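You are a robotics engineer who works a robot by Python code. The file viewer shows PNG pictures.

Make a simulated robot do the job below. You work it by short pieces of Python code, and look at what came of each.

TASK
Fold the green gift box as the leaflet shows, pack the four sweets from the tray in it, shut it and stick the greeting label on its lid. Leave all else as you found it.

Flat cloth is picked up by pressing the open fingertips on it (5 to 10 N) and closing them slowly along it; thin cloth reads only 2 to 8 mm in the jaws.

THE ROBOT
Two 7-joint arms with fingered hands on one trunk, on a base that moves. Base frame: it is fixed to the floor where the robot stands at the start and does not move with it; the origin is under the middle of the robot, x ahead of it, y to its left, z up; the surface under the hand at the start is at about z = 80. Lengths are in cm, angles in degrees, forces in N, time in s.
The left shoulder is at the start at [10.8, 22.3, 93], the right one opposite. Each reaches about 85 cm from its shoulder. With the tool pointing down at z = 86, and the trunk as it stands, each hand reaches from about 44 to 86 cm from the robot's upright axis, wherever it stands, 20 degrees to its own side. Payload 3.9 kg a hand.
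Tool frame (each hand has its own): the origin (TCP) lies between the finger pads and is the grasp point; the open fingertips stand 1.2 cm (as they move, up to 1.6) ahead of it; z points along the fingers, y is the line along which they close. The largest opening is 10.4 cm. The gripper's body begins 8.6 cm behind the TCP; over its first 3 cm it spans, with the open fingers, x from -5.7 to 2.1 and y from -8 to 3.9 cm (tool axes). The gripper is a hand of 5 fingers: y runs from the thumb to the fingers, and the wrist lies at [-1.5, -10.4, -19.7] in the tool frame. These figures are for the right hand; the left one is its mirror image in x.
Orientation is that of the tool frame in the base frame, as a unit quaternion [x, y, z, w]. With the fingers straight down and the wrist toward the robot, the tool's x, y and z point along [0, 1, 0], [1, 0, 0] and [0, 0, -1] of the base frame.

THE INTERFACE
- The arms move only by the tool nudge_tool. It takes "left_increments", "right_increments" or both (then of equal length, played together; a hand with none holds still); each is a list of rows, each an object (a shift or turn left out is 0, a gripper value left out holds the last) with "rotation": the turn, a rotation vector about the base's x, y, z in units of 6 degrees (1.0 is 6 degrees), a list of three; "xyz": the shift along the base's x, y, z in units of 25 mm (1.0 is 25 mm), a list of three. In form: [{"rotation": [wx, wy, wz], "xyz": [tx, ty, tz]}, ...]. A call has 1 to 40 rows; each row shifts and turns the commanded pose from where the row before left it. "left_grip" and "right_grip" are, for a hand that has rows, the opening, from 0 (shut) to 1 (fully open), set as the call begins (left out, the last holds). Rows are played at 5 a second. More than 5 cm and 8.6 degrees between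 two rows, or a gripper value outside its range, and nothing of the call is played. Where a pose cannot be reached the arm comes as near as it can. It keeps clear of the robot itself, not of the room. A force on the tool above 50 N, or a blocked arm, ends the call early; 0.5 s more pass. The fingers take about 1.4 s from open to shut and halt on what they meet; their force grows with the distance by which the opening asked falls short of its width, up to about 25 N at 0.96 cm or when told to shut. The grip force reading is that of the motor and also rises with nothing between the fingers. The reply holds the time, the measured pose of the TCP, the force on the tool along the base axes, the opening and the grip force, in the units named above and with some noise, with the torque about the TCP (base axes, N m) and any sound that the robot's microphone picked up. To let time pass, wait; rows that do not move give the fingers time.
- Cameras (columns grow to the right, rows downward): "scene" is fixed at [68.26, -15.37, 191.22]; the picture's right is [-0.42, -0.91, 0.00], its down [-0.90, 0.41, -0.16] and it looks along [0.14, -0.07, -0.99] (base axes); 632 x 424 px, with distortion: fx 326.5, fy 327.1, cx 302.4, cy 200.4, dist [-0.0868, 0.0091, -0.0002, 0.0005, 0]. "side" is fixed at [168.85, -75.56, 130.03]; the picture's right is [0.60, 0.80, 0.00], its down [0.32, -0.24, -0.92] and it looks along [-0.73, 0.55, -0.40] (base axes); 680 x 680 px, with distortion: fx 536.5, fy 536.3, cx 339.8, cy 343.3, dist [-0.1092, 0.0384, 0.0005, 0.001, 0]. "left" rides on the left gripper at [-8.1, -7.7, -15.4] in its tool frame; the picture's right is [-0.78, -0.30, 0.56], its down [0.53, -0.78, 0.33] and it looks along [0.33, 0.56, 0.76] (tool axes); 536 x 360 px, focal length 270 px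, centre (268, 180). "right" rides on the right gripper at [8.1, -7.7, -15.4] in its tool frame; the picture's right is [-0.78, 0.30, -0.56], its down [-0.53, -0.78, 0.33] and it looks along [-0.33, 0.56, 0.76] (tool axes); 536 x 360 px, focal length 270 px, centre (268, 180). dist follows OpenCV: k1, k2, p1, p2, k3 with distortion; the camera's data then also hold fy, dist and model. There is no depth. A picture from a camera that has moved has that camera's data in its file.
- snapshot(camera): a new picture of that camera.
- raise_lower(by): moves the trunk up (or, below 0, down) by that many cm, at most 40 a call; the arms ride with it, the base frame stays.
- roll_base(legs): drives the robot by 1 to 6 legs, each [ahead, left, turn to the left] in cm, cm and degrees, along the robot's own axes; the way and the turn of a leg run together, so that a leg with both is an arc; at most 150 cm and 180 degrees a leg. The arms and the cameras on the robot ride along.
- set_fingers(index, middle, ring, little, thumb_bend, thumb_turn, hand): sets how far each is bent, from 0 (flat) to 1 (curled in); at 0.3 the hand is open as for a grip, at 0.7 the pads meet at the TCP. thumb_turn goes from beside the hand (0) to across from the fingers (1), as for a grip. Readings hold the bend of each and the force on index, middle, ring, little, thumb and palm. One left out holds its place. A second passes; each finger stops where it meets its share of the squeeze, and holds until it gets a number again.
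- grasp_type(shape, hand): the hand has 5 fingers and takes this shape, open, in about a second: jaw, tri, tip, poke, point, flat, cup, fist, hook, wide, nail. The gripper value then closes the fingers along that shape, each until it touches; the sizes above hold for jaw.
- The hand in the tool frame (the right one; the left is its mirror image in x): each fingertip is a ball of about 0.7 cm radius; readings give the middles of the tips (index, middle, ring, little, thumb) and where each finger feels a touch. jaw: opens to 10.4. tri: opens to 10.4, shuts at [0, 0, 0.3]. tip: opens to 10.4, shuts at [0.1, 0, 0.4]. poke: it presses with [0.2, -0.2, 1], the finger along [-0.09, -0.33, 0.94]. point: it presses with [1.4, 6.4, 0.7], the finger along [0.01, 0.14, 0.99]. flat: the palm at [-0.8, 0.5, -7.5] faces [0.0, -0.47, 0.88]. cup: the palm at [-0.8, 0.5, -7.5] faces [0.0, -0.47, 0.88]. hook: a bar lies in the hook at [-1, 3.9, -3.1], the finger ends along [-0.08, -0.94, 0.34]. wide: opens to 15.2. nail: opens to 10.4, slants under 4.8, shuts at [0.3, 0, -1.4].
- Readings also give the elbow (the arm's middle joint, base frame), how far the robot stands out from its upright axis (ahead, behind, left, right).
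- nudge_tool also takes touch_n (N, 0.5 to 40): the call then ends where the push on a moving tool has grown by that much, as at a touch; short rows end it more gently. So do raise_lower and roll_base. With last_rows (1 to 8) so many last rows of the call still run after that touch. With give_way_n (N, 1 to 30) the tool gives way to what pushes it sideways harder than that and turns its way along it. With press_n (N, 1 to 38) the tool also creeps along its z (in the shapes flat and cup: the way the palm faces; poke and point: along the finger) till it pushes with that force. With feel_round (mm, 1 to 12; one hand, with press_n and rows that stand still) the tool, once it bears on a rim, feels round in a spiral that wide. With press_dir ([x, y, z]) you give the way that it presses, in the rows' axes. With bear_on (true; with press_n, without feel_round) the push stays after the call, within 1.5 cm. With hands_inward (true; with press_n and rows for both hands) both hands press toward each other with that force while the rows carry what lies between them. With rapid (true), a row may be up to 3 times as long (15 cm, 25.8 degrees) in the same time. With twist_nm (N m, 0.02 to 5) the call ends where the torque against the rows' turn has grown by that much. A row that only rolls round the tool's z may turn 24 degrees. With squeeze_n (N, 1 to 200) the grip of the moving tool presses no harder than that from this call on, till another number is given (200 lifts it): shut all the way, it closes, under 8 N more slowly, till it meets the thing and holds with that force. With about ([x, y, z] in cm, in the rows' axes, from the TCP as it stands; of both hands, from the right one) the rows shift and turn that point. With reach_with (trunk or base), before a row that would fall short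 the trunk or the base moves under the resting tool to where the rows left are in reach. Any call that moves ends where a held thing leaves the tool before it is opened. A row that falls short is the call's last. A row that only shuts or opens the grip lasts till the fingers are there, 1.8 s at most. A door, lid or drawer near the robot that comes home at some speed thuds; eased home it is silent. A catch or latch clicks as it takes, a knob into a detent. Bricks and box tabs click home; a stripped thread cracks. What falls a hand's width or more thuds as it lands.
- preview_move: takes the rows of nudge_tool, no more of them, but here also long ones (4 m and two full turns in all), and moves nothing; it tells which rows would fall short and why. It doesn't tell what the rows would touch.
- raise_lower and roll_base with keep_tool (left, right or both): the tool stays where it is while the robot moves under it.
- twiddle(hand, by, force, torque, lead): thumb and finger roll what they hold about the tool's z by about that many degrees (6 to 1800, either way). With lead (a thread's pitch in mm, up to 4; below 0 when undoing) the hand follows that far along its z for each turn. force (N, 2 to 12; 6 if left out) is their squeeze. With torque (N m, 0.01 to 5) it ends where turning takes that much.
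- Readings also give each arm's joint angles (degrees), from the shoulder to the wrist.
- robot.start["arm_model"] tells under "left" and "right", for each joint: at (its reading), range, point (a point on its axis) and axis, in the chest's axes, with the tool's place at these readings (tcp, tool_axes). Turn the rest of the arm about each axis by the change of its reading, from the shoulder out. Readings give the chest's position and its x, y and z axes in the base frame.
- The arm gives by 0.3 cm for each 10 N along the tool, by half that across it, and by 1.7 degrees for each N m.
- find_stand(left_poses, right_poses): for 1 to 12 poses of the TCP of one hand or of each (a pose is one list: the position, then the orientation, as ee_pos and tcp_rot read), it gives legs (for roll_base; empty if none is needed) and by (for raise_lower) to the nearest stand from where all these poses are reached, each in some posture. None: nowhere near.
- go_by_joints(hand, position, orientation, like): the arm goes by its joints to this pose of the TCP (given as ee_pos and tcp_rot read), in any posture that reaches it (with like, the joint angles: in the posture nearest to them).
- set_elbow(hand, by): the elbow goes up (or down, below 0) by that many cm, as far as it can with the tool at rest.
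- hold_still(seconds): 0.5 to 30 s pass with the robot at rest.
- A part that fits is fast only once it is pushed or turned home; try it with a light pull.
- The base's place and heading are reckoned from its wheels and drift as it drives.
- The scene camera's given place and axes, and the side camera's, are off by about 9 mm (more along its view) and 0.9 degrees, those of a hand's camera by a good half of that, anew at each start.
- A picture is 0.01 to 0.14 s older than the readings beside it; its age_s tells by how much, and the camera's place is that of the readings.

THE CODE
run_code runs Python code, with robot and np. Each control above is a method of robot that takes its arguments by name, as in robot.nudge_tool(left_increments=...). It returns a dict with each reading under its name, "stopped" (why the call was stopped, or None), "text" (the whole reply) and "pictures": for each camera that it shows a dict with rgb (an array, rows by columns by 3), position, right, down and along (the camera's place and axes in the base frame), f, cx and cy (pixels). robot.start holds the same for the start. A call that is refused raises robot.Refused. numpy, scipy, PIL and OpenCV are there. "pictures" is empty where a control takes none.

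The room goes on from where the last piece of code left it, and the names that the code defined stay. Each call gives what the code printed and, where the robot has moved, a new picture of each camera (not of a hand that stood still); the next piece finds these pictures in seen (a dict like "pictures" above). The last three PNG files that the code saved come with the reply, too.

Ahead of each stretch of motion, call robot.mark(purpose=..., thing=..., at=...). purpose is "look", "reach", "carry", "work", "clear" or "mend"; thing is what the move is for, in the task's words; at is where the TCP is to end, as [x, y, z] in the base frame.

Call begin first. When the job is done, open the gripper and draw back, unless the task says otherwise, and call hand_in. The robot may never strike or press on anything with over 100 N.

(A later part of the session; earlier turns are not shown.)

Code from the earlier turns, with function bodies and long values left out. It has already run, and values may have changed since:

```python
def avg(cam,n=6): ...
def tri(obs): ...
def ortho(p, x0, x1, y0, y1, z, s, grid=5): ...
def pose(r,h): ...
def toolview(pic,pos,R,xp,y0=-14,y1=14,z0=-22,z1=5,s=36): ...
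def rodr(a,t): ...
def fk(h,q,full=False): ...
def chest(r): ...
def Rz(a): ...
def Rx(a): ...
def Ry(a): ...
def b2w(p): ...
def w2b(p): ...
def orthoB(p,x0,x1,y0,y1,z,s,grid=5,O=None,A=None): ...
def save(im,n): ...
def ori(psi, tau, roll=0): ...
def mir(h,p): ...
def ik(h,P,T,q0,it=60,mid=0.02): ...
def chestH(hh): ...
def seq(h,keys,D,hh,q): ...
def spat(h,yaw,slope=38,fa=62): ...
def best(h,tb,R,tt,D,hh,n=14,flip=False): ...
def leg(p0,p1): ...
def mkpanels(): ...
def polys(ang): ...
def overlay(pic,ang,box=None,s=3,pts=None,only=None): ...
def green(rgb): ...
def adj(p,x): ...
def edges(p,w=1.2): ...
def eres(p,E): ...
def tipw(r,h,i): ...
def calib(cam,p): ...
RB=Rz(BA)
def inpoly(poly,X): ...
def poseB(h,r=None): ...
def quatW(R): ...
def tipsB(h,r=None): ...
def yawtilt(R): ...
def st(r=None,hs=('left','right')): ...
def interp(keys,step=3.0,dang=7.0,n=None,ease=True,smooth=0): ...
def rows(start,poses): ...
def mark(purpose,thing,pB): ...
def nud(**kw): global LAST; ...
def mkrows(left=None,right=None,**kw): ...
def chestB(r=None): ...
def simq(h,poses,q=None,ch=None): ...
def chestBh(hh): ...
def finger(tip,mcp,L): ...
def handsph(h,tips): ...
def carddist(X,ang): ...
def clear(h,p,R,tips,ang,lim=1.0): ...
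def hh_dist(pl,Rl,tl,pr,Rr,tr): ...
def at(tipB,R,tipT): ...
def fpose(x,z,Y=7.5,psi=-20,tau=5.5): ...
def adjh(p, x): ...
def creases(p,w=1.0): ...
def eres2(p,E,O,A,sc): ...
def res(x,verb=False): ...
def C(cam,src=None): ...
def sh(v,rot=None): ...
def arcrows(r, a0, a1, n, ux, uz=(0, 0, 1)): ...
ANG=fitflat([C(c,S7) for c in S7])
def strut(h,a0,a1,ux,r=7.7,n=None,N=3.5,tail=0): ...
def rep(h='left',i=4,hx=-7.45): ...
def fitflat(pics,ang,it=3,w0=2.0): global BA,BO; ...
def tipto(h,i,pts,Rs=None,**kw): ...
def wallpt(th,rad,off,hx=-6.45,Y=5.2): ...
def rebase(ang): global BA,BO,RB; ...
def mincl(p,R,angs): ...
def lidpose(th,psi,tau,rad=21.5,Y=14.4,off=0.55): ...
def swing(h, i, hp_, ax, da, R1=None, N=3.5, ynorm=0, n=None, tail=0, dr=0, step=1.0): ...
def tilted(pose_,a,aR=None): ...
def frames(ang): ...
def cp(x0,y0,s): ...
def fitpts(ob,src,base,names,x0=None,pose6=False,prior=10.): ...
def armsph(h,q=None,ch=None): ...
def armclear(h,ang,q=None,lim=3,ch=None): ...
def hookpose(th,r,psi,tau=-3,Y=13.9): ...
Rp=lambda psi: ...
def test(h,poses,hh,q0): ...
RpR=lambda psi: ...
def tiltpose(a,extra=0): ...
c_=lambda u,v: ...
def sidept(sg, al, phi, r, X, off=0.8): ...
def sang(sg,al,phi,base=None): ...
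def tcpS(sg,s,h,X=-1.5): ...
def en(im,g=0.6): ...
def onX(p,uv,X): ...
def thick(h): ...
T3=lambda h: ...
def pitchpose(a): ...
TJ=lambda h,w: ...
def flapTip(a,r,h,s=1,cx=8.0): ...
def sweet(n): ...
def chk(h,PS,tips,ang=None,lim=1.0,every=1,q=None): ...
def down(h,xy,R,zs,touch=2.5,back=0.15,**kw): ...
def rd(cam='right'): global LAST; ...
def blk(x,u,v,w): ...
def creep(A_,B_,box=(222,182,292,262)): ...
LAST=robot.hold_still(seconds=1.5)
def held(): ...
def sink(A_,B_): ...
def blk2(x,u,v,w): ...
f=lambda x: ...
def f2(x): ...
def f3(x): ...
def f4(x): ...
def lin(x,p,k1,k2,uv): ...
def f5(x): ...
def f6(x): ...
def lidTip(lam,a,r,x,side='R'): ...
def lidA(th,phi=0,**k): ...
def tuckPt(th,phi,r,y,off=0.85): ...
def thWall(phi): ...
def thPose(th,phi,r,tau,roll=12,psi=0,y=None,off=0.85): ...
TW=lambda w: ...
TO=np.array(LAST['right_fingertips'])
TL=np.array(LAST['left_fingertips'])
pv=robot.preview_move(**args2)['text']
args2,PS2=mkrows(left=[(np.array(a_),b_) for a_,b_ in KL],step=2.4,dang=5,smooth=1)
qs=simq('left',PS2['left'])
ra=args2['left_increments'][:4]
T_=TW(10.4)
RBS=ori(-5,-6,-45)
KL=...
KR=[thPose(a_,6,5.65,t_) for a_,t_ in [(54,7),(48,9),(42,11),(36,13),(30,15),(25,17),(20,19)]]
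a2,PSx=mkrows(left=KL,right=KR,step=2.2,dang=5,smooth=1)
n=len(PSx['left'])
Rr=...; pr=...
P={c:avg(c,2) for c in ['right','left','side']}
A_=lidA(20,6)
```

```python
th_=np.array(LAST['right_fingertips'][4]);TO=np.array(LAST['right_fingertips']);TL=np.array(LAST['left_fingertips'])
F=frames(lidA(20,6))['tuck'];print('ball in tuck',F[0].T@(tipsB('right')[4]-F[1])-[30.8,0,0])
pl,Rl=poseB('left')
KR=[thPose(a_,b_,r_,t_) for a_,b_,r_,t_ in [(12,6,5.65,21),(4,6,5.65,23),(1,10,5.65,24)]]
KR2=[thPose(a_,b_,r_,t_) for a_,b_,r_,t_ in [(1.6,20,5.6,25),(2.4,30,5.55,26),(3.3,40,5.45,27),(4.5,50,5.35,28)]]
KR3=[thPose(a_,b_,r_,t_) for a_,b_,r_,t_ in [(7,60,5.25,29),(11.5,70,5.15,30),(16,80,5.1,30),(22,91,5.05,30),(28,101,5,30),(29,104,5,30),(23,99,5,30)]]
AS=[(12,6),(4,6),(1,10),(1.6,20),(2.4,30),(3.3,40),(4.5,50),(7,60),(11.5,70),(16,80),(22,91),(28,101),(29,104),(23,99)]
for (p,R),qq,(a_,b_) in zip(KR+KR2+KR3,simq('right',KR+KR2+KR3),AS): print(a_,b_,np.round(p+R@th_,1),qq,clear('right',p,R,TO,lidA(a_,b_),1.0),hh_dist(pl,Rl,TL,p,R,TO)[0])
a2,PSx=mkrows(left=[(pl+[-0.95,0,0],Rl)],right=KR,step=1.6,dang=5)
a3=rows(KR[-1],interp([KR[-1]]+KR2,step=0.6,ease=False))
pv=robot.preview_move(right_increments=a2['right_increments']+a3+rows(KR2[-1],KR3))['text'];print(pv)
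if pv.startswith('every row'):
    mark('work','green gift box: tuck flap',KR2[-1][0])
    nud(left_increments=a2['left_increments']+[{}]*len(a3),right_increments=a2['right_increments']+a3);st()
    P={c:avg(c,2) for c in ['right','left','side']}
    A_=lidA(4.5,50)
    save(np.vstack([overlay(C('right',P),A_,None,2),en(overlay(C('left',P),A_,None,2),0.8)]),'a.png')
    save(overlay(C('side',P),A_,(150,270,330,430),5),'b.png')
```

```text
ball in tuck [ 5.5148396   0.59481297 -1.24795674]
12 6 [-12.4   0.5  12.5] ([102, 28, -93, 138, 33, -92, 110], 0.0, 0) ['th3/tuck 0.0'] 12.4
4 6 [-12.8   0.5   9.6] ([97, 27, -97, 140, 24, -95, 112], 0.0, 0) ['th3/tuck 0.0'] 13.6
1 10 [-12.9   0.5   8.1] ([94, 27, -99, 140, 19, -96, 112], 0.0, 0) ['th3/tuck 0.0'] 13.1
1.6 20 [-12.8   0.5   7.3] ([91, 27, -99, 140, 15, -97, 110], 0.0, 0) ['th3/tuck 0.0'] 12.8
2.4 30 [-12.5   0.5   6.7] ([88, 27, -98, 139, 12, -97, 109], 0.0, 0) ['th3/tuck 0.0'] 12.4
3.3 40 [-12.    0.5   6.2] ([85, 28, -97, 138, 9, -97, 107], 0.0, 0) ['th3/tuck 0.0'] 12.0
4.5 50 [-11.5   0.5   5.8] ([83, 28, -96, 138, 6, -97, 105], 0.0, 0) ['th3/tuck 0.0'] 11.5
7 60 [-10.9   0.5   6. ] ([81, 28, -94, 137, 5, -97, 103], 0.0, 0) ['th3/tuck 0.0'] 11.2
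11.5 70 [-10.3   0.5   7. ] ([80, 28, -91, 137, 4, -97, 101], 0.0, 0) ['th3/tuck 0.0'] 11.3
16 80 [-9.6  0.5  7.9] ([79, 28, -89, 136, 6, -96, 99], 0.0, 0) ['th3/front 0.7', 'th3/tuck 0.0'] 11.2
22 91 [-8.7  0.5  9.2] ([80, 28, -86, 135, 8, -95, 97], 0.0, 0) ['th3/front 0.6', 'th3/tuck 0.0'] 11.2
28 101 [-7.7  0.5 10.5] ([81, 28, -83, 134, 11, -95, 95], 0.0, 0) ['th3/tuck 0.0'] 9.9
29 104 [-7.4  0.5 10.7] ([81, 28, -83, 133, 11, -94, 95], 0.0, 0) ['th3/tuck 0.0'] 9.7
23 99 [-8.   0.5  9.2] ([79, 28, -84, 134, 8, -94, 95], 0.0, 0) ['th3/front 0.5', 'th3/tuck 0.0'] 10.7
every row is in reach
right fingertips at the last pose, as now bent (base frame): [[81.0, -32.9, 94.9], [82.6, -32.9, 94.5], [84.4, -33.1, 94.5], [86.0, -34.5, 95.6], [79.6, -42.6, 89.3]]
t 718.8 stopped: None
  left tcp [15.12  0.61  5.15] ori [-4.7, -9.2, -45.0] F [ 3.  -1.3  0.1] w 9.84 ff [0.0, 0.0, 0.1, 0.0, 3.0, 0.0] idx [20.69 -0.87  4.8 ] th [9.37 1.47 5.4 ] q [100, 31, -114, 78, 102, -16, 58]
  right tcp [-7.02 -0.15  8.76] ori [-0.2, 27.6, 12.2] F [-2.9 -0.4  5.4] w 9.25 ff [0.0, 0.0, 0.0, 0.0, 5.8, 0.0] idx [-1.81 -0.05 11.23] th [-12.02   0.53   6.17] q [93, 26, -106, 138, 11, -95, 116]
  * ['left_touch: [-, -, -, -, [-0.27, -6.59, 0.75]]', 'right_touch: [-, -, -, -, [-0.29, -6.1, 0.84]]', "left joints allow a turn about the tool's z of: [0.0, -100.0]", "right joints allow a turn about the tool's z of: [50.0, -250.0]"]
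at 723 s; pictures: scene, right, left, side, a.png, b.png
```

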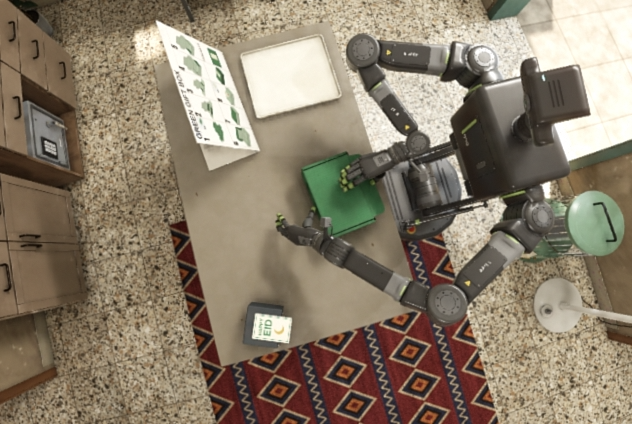

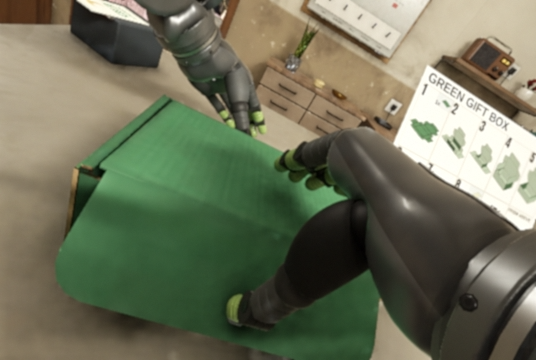

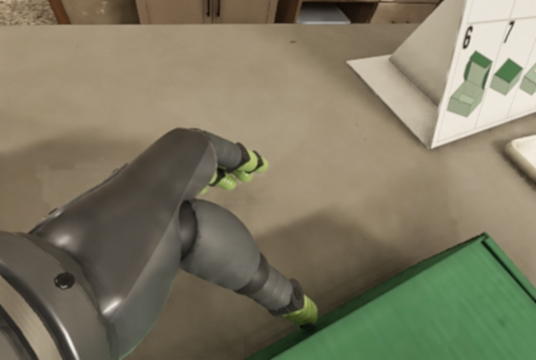

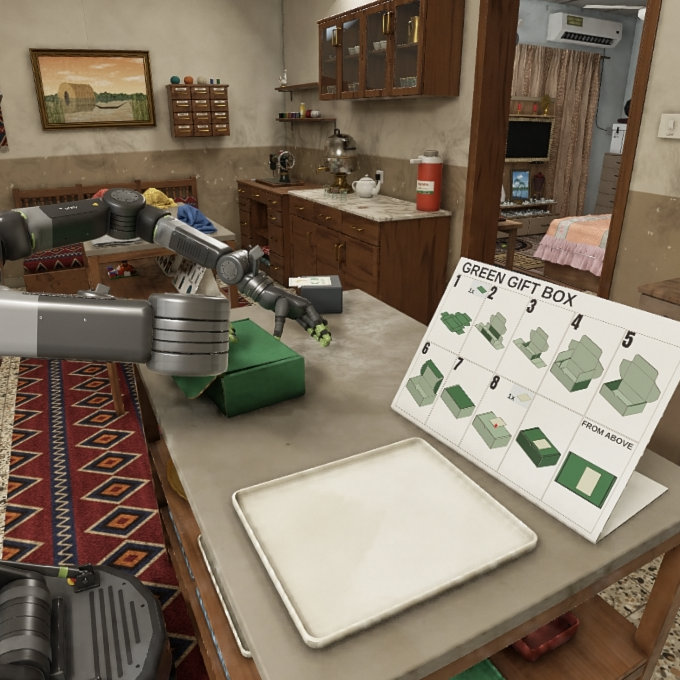

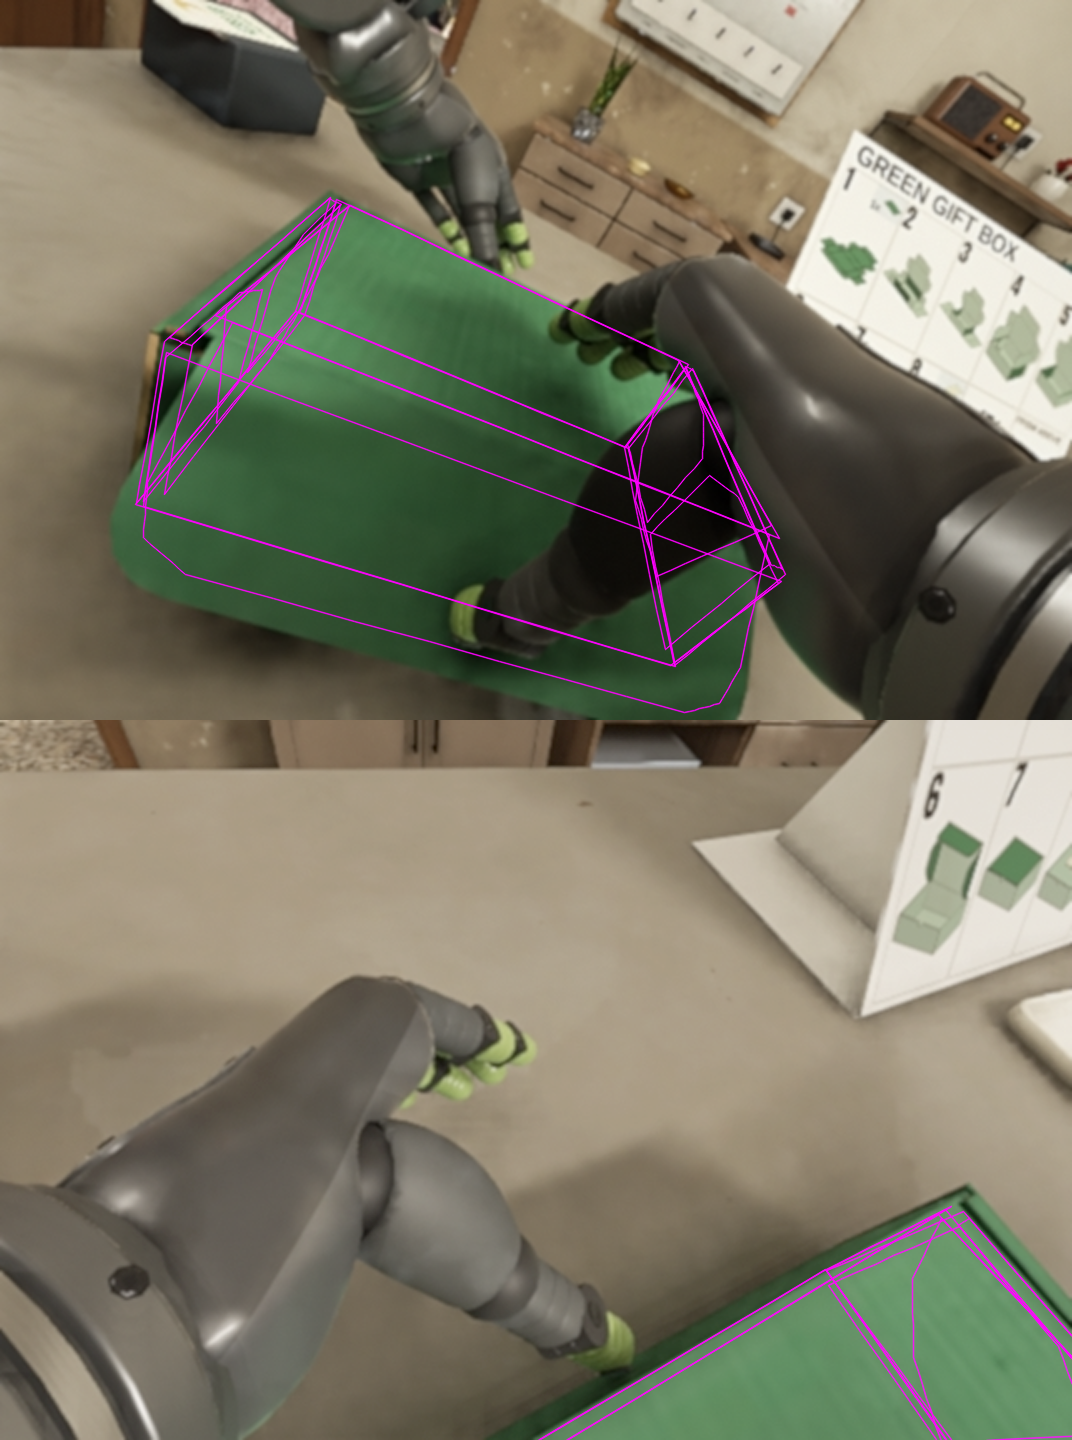

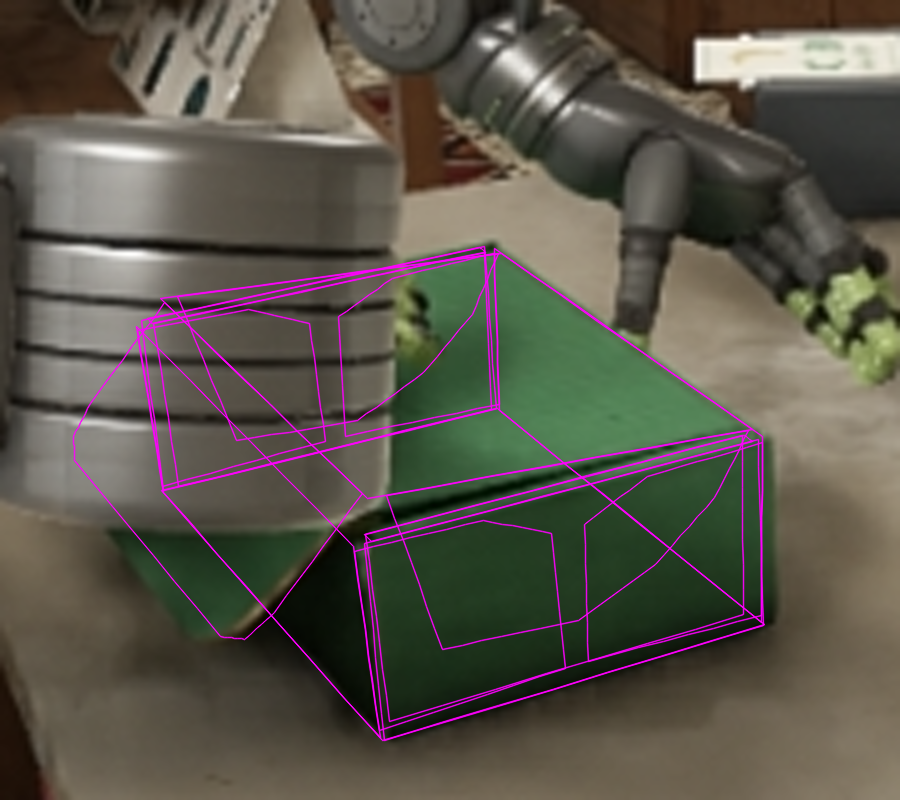

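```python
save(en(overlay(C('right',P),None,(30,80,230,320),5),0.7),'a.png')
save(en(overlay(C('side',P),None,(165,345,315,425),8),0.6),'b.png')
save(en(overlay(C('scene',seen),A_,(290,140,400,245),9),0.7),'c.png')
```

```text
at 723 s; pictures: a.png, b.png, c.png
```

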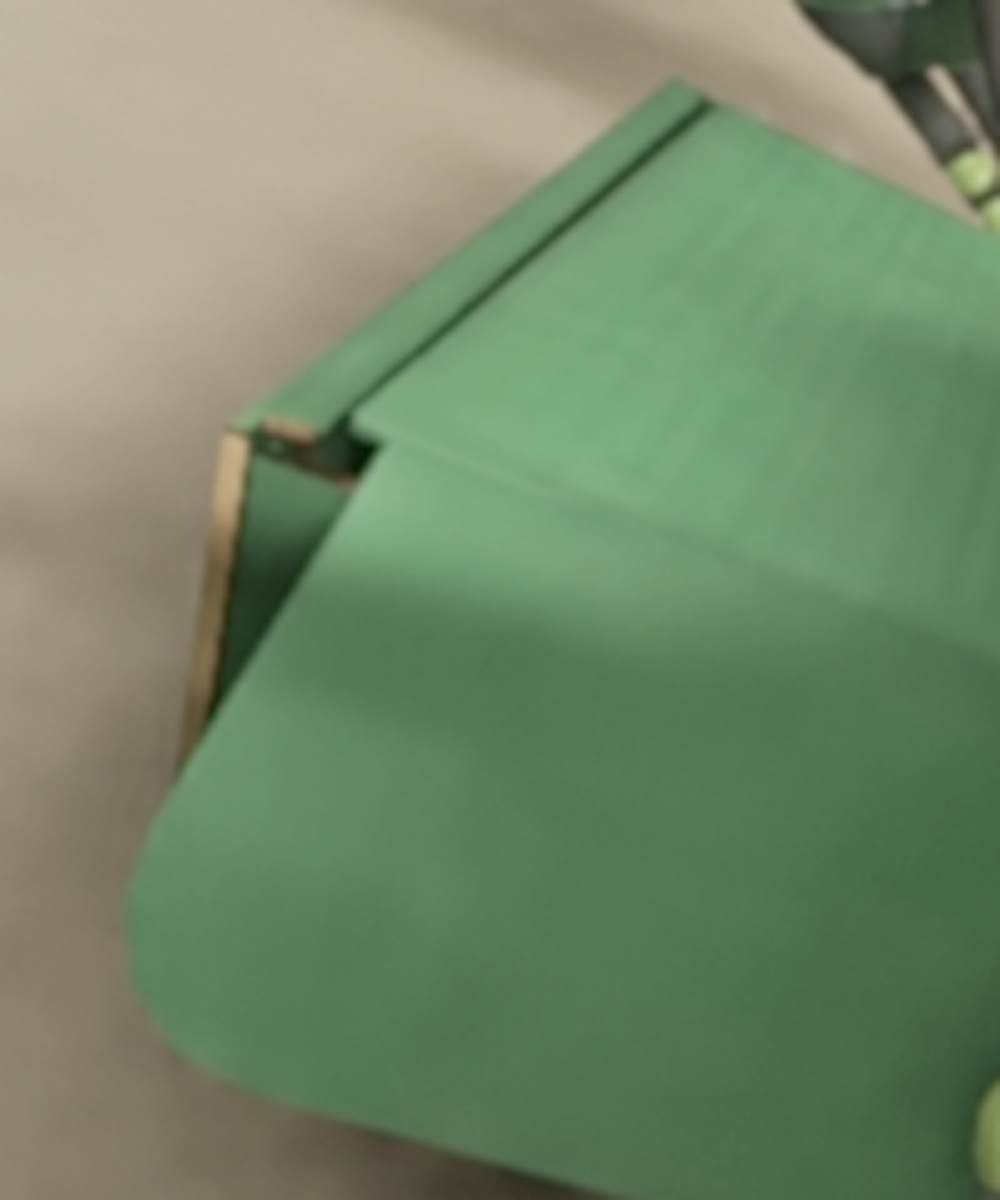

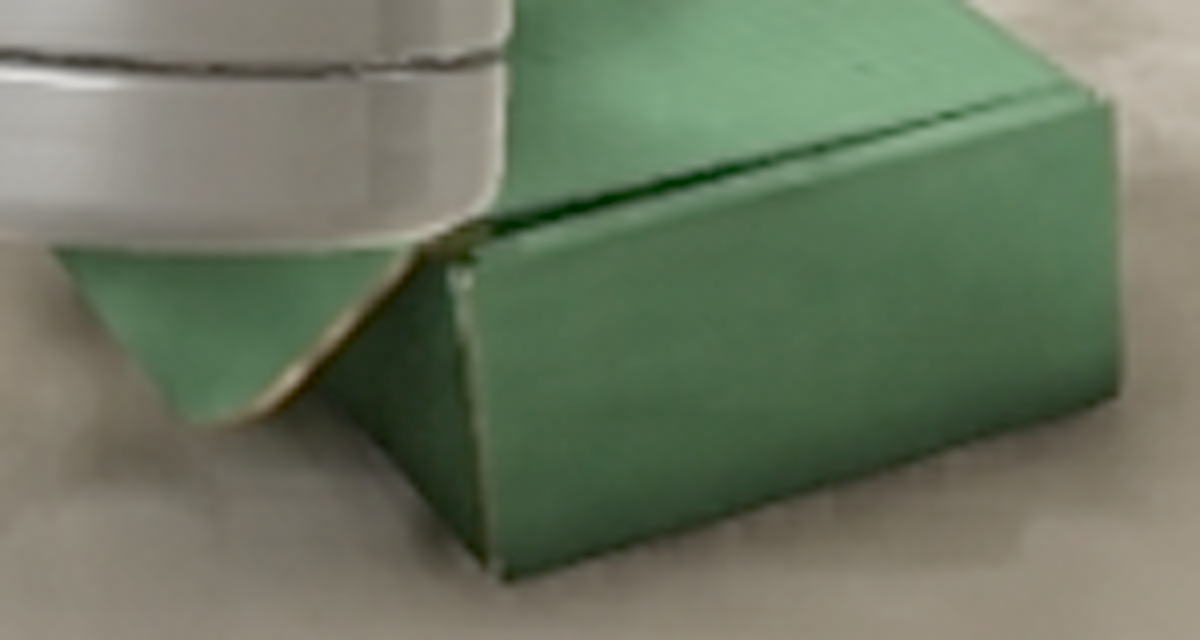

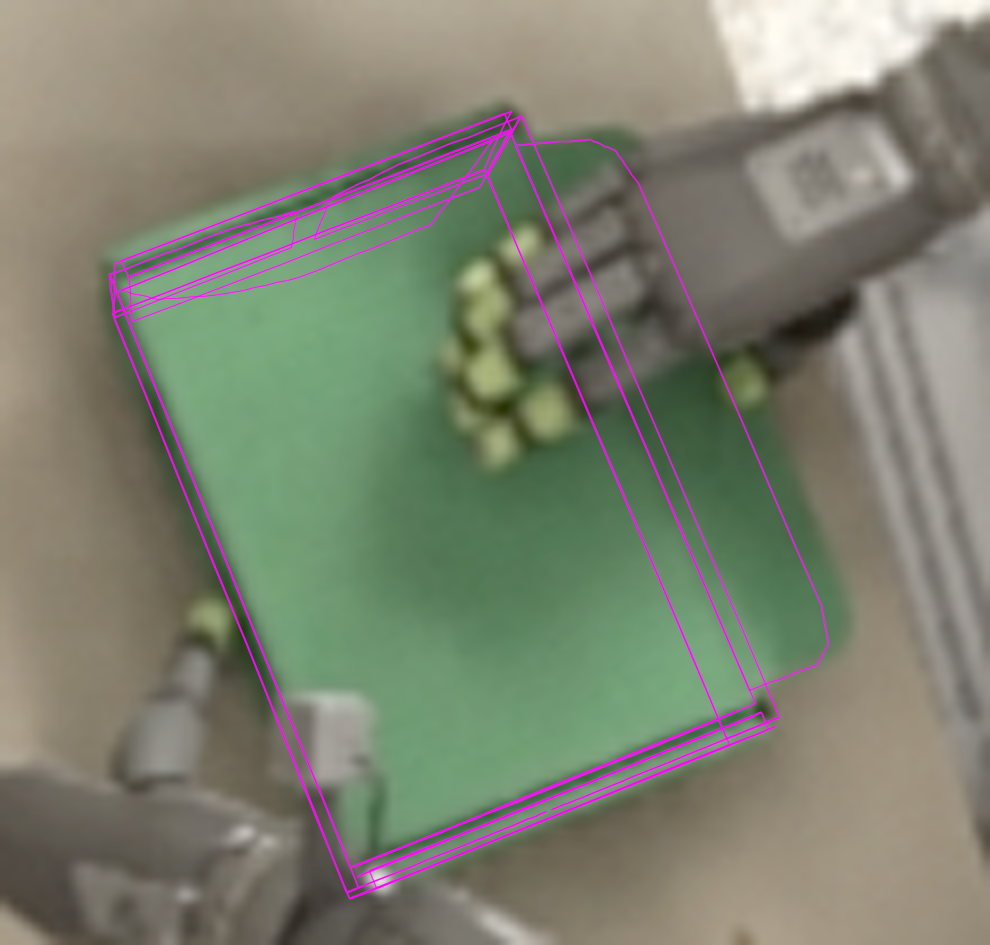

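```python
r5=cp(30,80,5);s8=cp(165,345,8)
P['scene']=seen['scene']
ob=[('right','lid',(30.8,11.05),r5(355,420)),('right','tuck',(30.8,10.55),r5(385,447)),('right','lid',(15.55,11.05),r5(718,107)),('right','sideL',(-7.75,19.85),r5(240,437)),('right','sideL',(7.75,19.85),r5(680,85)),('right','tuck',(37.9,8.6),r5(275,1098)),('right','tuck',(35.9,10.55),r5(152,830)),
('side','tuck',(35.9,-10.55),s8(275,400)),('side','tuck',(37.9,-8.6),s8(178,412)),('side','sideR',(-7.75,-12.05),s8(495,575)),('side','sideR',(-7.75,-19.85),s8(462,272))]
A5=fitpts(ob,P,dict(A_),['dx','dy','yaw','lid','tuck'],prior=30)
A6=fitpts([o for o in ob if o[0]=='right'],P,dict(A_),['dx','dy','lid','tuck'],prior=30)
for A7 in (A5,A6):
    F=frames(A7)['tuck'];print('ball in tuck',F[0].T@(tipsB('right')[4]-F[1])-[30.8,0,0],'theta',92-A7['lid'])
save(en(overlay(C('right',P),A6,(30,80,400,360),3),0.7),'a.png')
```

```text
rms 1.81 {'dx': np.float64(0.0), 'dy': np.float64(0.2), 'yaw': np.float64(-0.4), 'lid': np.float64(90.7), 'tuck': np.float64(35.0)} []
rms 2.05 {'dx': np.float64(0.1), 'dy': np.float64(0.3), 'lid': np.float64(90.5), 'tuck': np.float64(34.9)} []
ball in tuck [ 5.20633741  0.21169428 -0.87427703] theta 1.3317560431546411
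ball in tuck [ 5.27865875  0.26228463 -0.81346262] theta 1.5464584983080982
at 723 s; pictures: a.png
```

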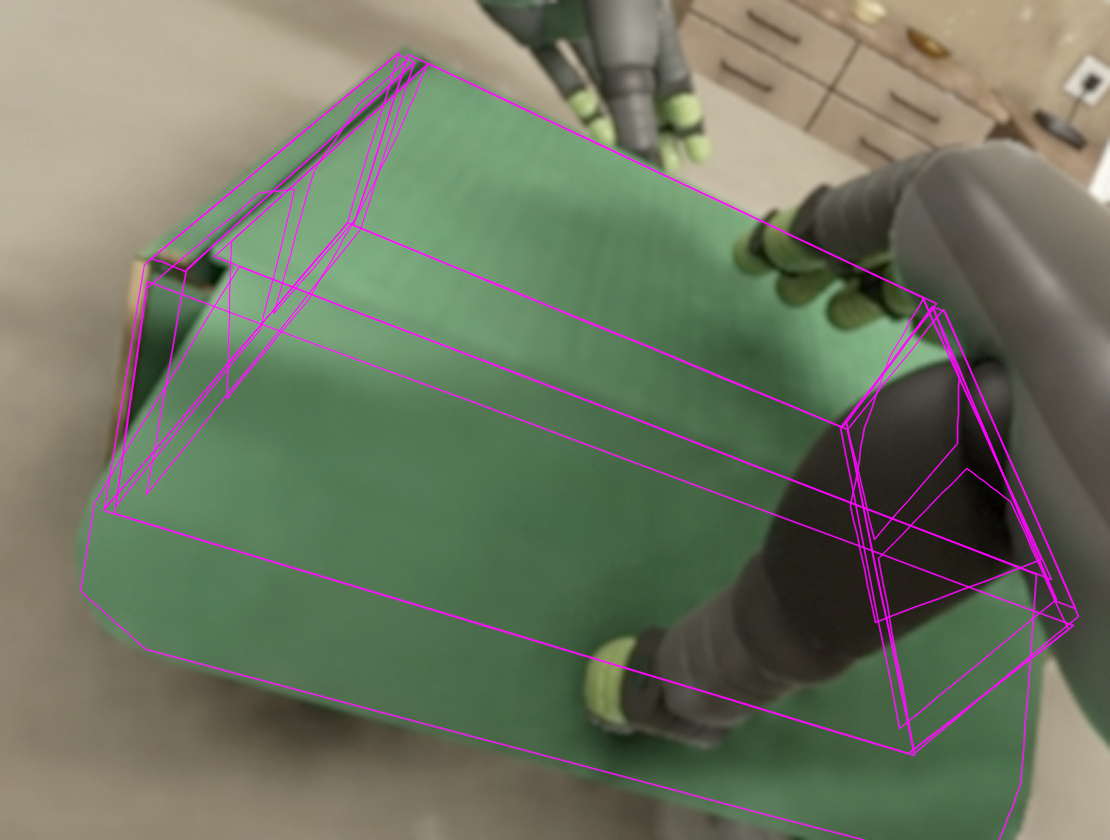

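```python
ANG.update(dx=0.05,dy=0.2,yaw=-0.2);rebase(ANG)
th_=np.array(LAST['right_fingertips'][4]);TO=np.array(LAST['right_fingertips'])
YT=tipsB('right')[4][1]
def trep():
    t=tipsB('right')[4];Fh=RB.T@np.array(LAST.get('right_mean force') or LAST['right_force'])
    print('ball',np.round(t,2),'F',np.round(Fh,1),'ff',LAST['right_finger forces'],'touch',LAST.get('right_touch',[0]*5)[4],'tip',LAST['right_fingertips'][4],'left',LAST['left_finger forces'][4],np.round(tipsB('left')[4],2),LAST['stopped'],[l for l in LAST['text'].split('\n') if 'sound' in l or 'reach' in l])
KR=[thPose(a_,b_,r_,t_,off=0.92) for a_,b_,r_,t_ in [(2.8,45,4.95,25.5),(4.8,55,4.8,23.5),(8,65,4.7,22)]]
for (p,R),(a_,b_) in zip(KR,[(2.8,45),(4.8,55),(8,65)]): print(np.round(p+R@th_,2),clear('right',p,R,TO,lidA(a_,b_),1.5))
a2,PSx=mkrows(right=KR,step=0.45,dang=1.5,ease=False)
mark('work','green gift box: tuck flap',KR[-1][0])
nud(right_increments=a2['right_increments']+[{}]*2);trep()
P={c:avg(c,2) for c in ['right']}
A_=lidA(8,65)
save(en(overlay(C('right',P),A_,(30,60,400,360),3),0.7),'a.png')
save(en(overlay(C('side',LAST['pictures'] if 'side' in LAST['pictures'] else {'side':avg('side',1)}),A_,(165,325,315,425),8),0.6),'b.png')
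```

```text
[-11.45   0.29   5.97] ['mid3/lid 1.1', 'ring3/lid 1.2', 'th3/tuck 0.1']
[-10.91   0.29   6.05] ['idx3/lid 1.1', 'mid3/lid 0.6', 'ring3/lid 0.7', 'th3/tuck 0.1']
[-10.36   0.29   6.55] ['th3/front 1.5', 'idx3/lid 0.9', 'mid3/lid 0.4', 'ring3/lid 0.5', 'th2/tuck 1.4', 'th3/tuck 0.1']
ball [-10.67   0.23   6.39] F [-5.9 -0.1  2.9] ff [0.1, 0.1, 0.0, 0.1, 6.5, 0.0] touch [-0.02, -5.79, 0.61] tip [0.11, -5.97, 0.11] left 5.1 [9.   1.48 5.46] None []
at 728 s; pictures: scene, right, side, a.png, b.png
```

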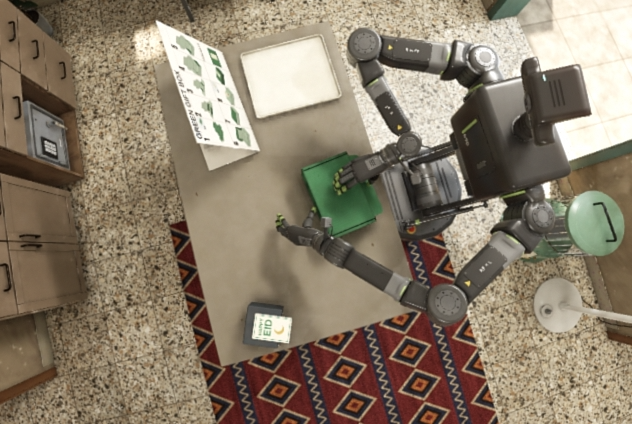

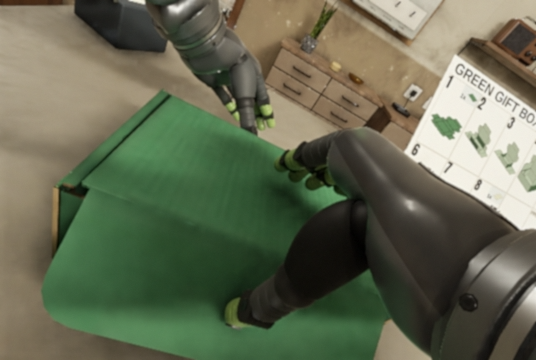

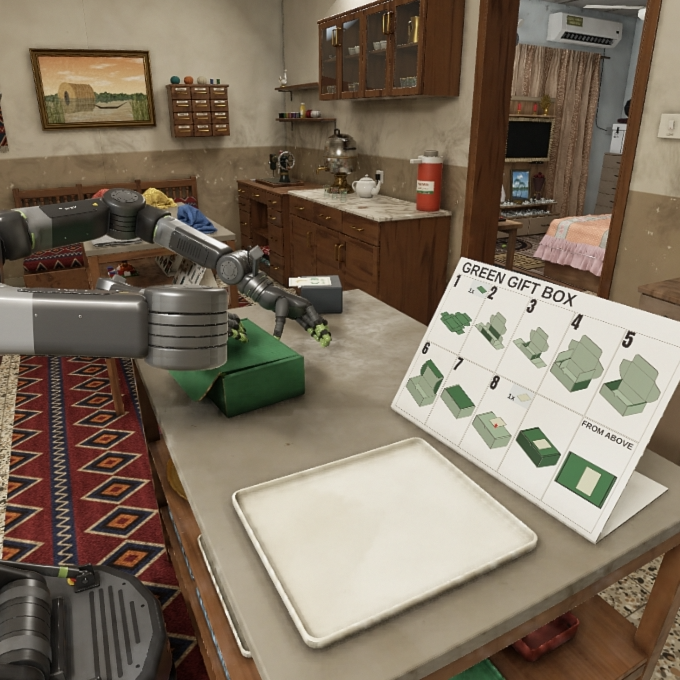

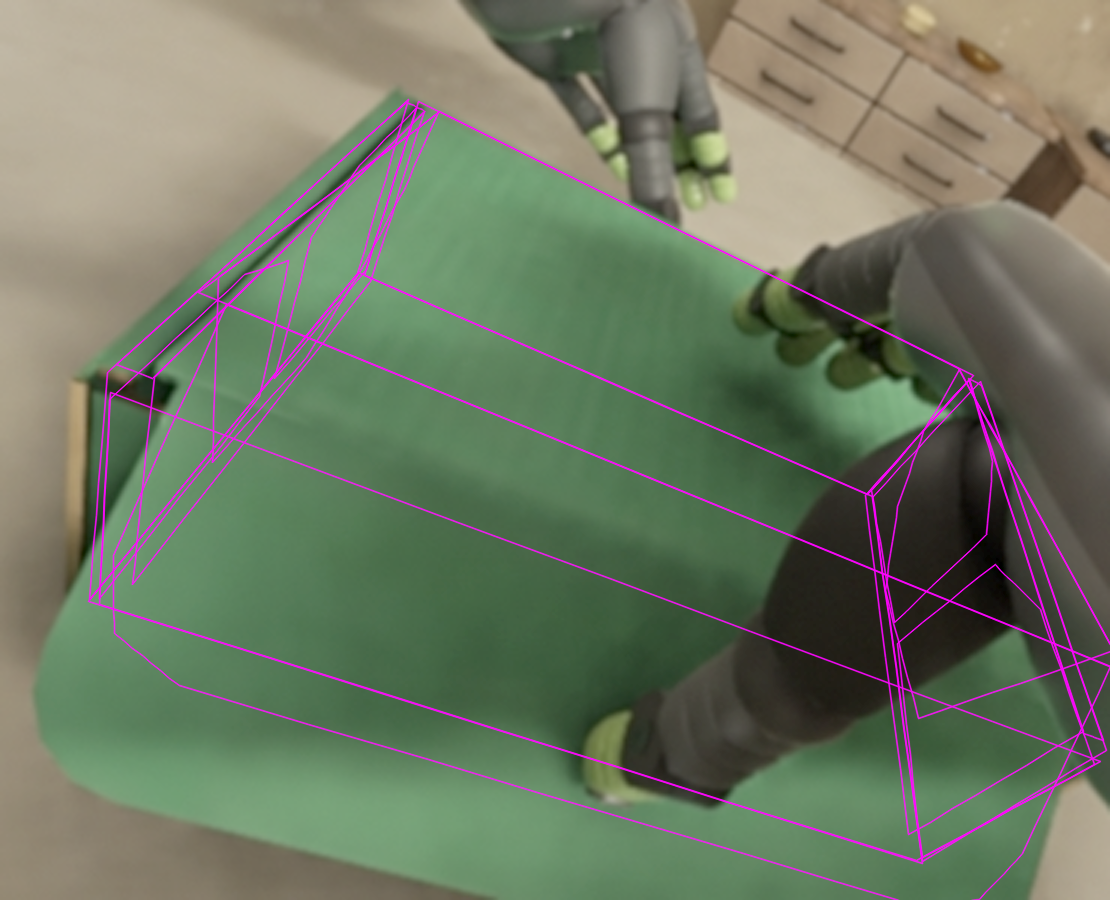

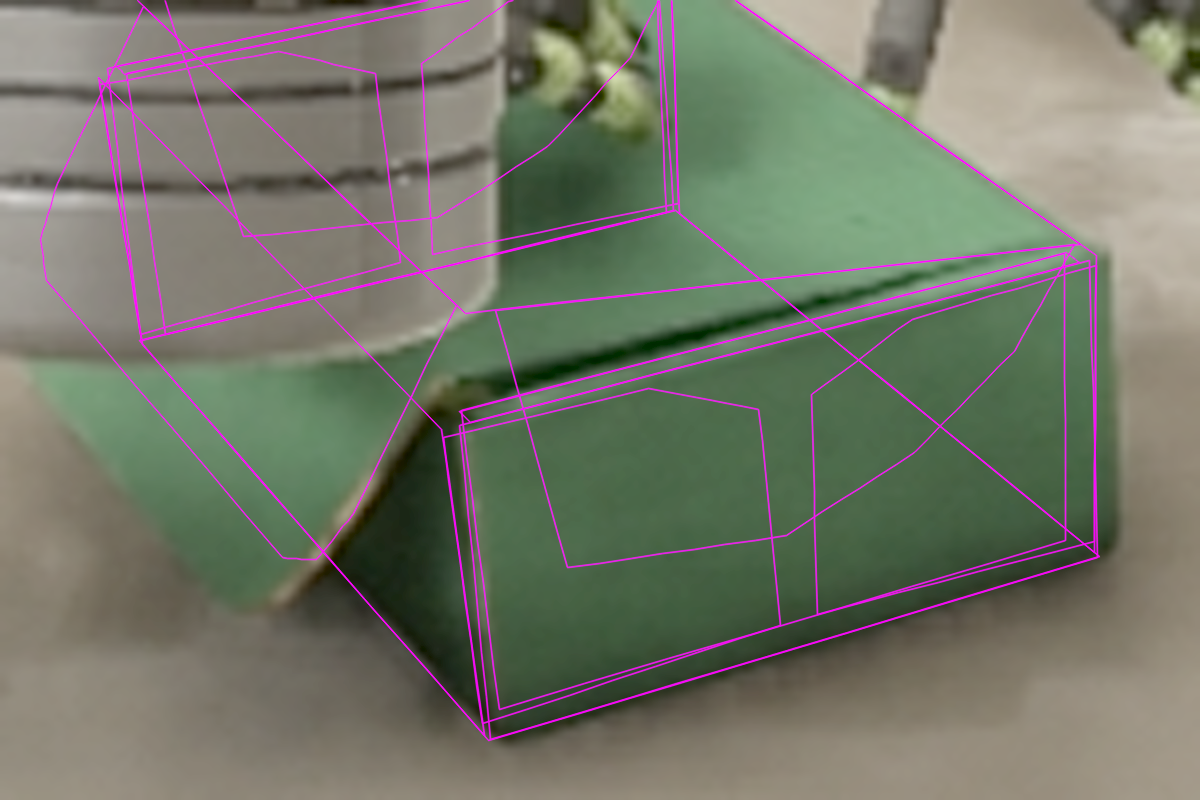

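```python
r3b=cp(30,60,3);s8=cp(165,325,8);P['side']=seen['side']
ob=[('right','lid',(30.8,11.05),r3b(160,366)),('right','tuck',(30.8,10.55),r3b(178,382)),('right','lid',(15.55,11.05),r3b(428,110)),('right','sideL',(-7.75,19.85),r3b(80,384)),('right','sideL',(7.75,19.85),r3b(402,96)),('right','tuck',(37.9,8.6),r3b(118,802)),('right','tuck',(35.9,10.55),r3b(46,645)),
('side','tuck',(35.9,-10.55),s8(315,575)),('side','tuck',(37.9,-8.6),s8(225,598)),('side','tuck',(30.8,-10.55),s8(440,385)),('side','sideR',(-7.75,-12.05),s8(497,738)),('side','sideR',(-7.75,-19.85),s8(462,430))]
A5=fitpts(ob,P,lidA(2,47),['dx','dy','yaw','lid','tuck'],prior=30)
F=frames(A5)['tuck'];print('ball in tuck',F[0].T@(tipsB('right')[4]-F[1])-[30.8,0,0],'theta',92-A5['lid'])
for ex in (-7.7,-7.85):
  EDGE=np.array([ex,0,7.8])
  for phi in (35,47,55,60,65,70,75,80,85,90,95,100):
    try:
        th=thWall(phi);F=frames(lidA(th,phi))['tuck'];print(ex,phi,round(th,1),'d',round((F[0].T@(EDGE-F[1]))[0]-30.8,2),np.round(tuckPt(th,phi,4.0,0),2))
    except Exception as e: print(phi,'none')
save(en(overlay(C('right',P),A5,(30,60,400,360),3),0.7),'a.png')
```

```text
rms 1.44 {'dx': np.float64(-0.3), 'dy': np.float64(0.3), 'yaw': np.float64(0.8), 'lid': np.float64(90.4), 'tuck': np.float64(46.5)} []
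ball in tuck [ 3.62596271  0.09786792 -0.79583251] theta 1.616506358177105
-7.7 35 1.6 d 0.71 [-10.98   0.     6.8 ]
-7.7 47 2.4 d 0.87 [-10.61   0.     6.3 ]
-7.7 55 3.1 d 1.04 [-10.29   0.     6.07]
-7.7 60 3.7 d 1.18 [-10.07   0.     6.  ]
-7.7 65 4.5 d 1.37 [-9.84  0.    5.99]
-7.7 70 5.5 d 1.63 [-9.6   0.    6.08]
-7.7 75 6.9 d 2.0 [-9.35  0.    6.31]
-7.7 80 8.9 d 2.54 [-9.1   0.    6.73]
-7.7 85 11.9 d 3.33 [-8.83  0.    7.44]
-7.7 90 16.2 d 4.47 [-8.51  0.    8.52]
-7.7 95 21.9 d 5.99 [-8.05  0.    9.99]
-7.7 100 28.9 d 7.83 [-7.38  0.   11.74]
-7.85 35 2.0 d 0.89 [-10.99   0.     6.92]
-7.85 47 2.9 d 1.08 [-10.62   0.     6.47]
-7.85 55 3.8 d 1.28 [-10.31   0.     6.29]
-7.85 60 4.5 d 1.45 [-10.1    0.     6.25]
-7.85 65 5.4 d 1.67 [-9.87  0.    6.29]
-7.85 70 6.6 d 1.97 [-9.63  0.    6.42]
-7.85 75 8.2 d 2.39 [-9.38  0.    6.7 ]
-7.85 80 10.4 d 2.98 [-9.12  0.    7.18]
-7.85 85 13.6 d 3.81 [-8.83  0.    7.93]
-7.85 90 17.9 d 4.97 [-8.48  0.    9.02]
-7.85 95 23.6 d 6.47 [-7.99  0.   10.45]
-7.85 100 30.4 d 8.27 [-7.27  0.   12.15]
at 728 s; pictures: a.png
```

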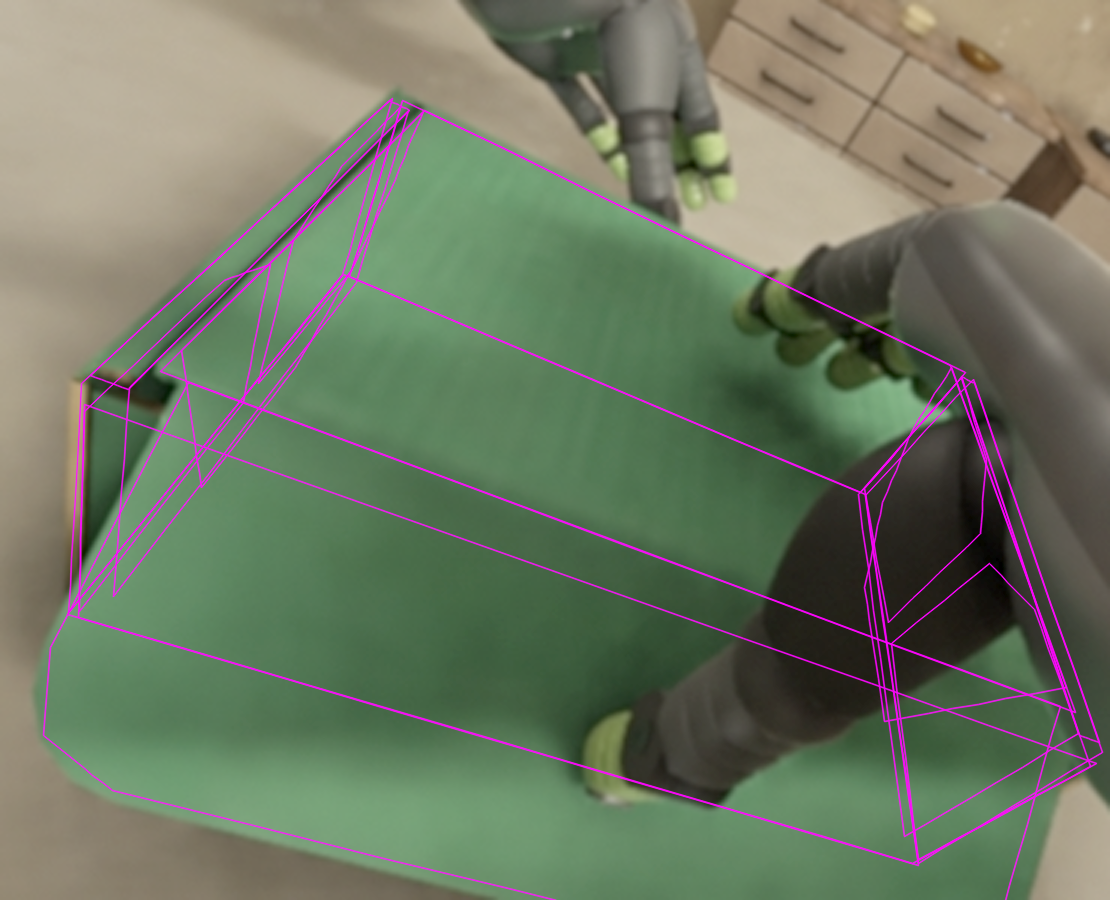

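```python
ANG.update(dx=-0.25,dy=0.2,yaw=0.5);rebase(ANG)
th_=np.array(LAST['right_fingertips'][4]);TO=np.array(LAST['right_fingertips']);YT=tipsB('right')[4][1]
print(np.round(tipsB('right')[4],2),np.round(tuckPt(1.6,46.5,3.65,YT,0.9),2))
AS=[(3,55,3.6),(4.5,63,3.55),(7,70,3.5),(10.5,77,3.45),(14.5,84,3.4)]
KR=[thPose(a_,b_,r_,22,off=0.82) for a_,b_,r_ in AS]
for (p,R),(a_,b_,_) in zip(KR,AS): print(np.round(p+R@th_,2),clear('right',p,R,TO,lidA(a_,b_),1.0))
a2,PSx=mkrows(right=KR,step=0.4,dang=1.5,ease=False)
mark('work','green gift box: tuck flap',KR[-1][0])
nud(right_increments=a2['right_increments']+[{}]*2);trep()
P={c:avg(c,2) for c in ['right','side']}
A_=lidA(14.5,84)
save(en(overlay(C('right',P),A_,(0,60,400,360),3),0.7),'a.png')
save(en(overlay(C('side',P),A_,(165,325,315,425),8),0.6),'b.png')
```

```text
[-10.42   0.12   6.39] [-10.39   0.12   6.36]
[-10.02   0.12   6.34] ['th3/tuck -0.0']
[-9.69  0.12  6.47] ['th3/front 0.8', 'th3/tuck -0.0']
[-9.39  0.12  6.98] ['th3/front 0.5', 'th3/tuck -0.0']
[-9.05  0.12  7.81] ['th3/front 0.1', 'th2/tuck 1.0', 'th3/tuck -0.0']
[-8.65  0.12  8.79] ['th3/front 0.3', 'th2/tuck 0.9', 'th3/tuck -0.0']
ball [-8.17  0.06  8.53] F [-2.2  0.3  1.1] ff [0.0, 0.1, 0.0, 0.1, 2.3, 0.0] touch [-0.14, -5.63, 0.69] tip [-0.03, -5.71, 0.15] left 3.3 [9.57 0.96 5.66] None []
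at 734 s; pictures: scene, right, side, a.png, b.png
```

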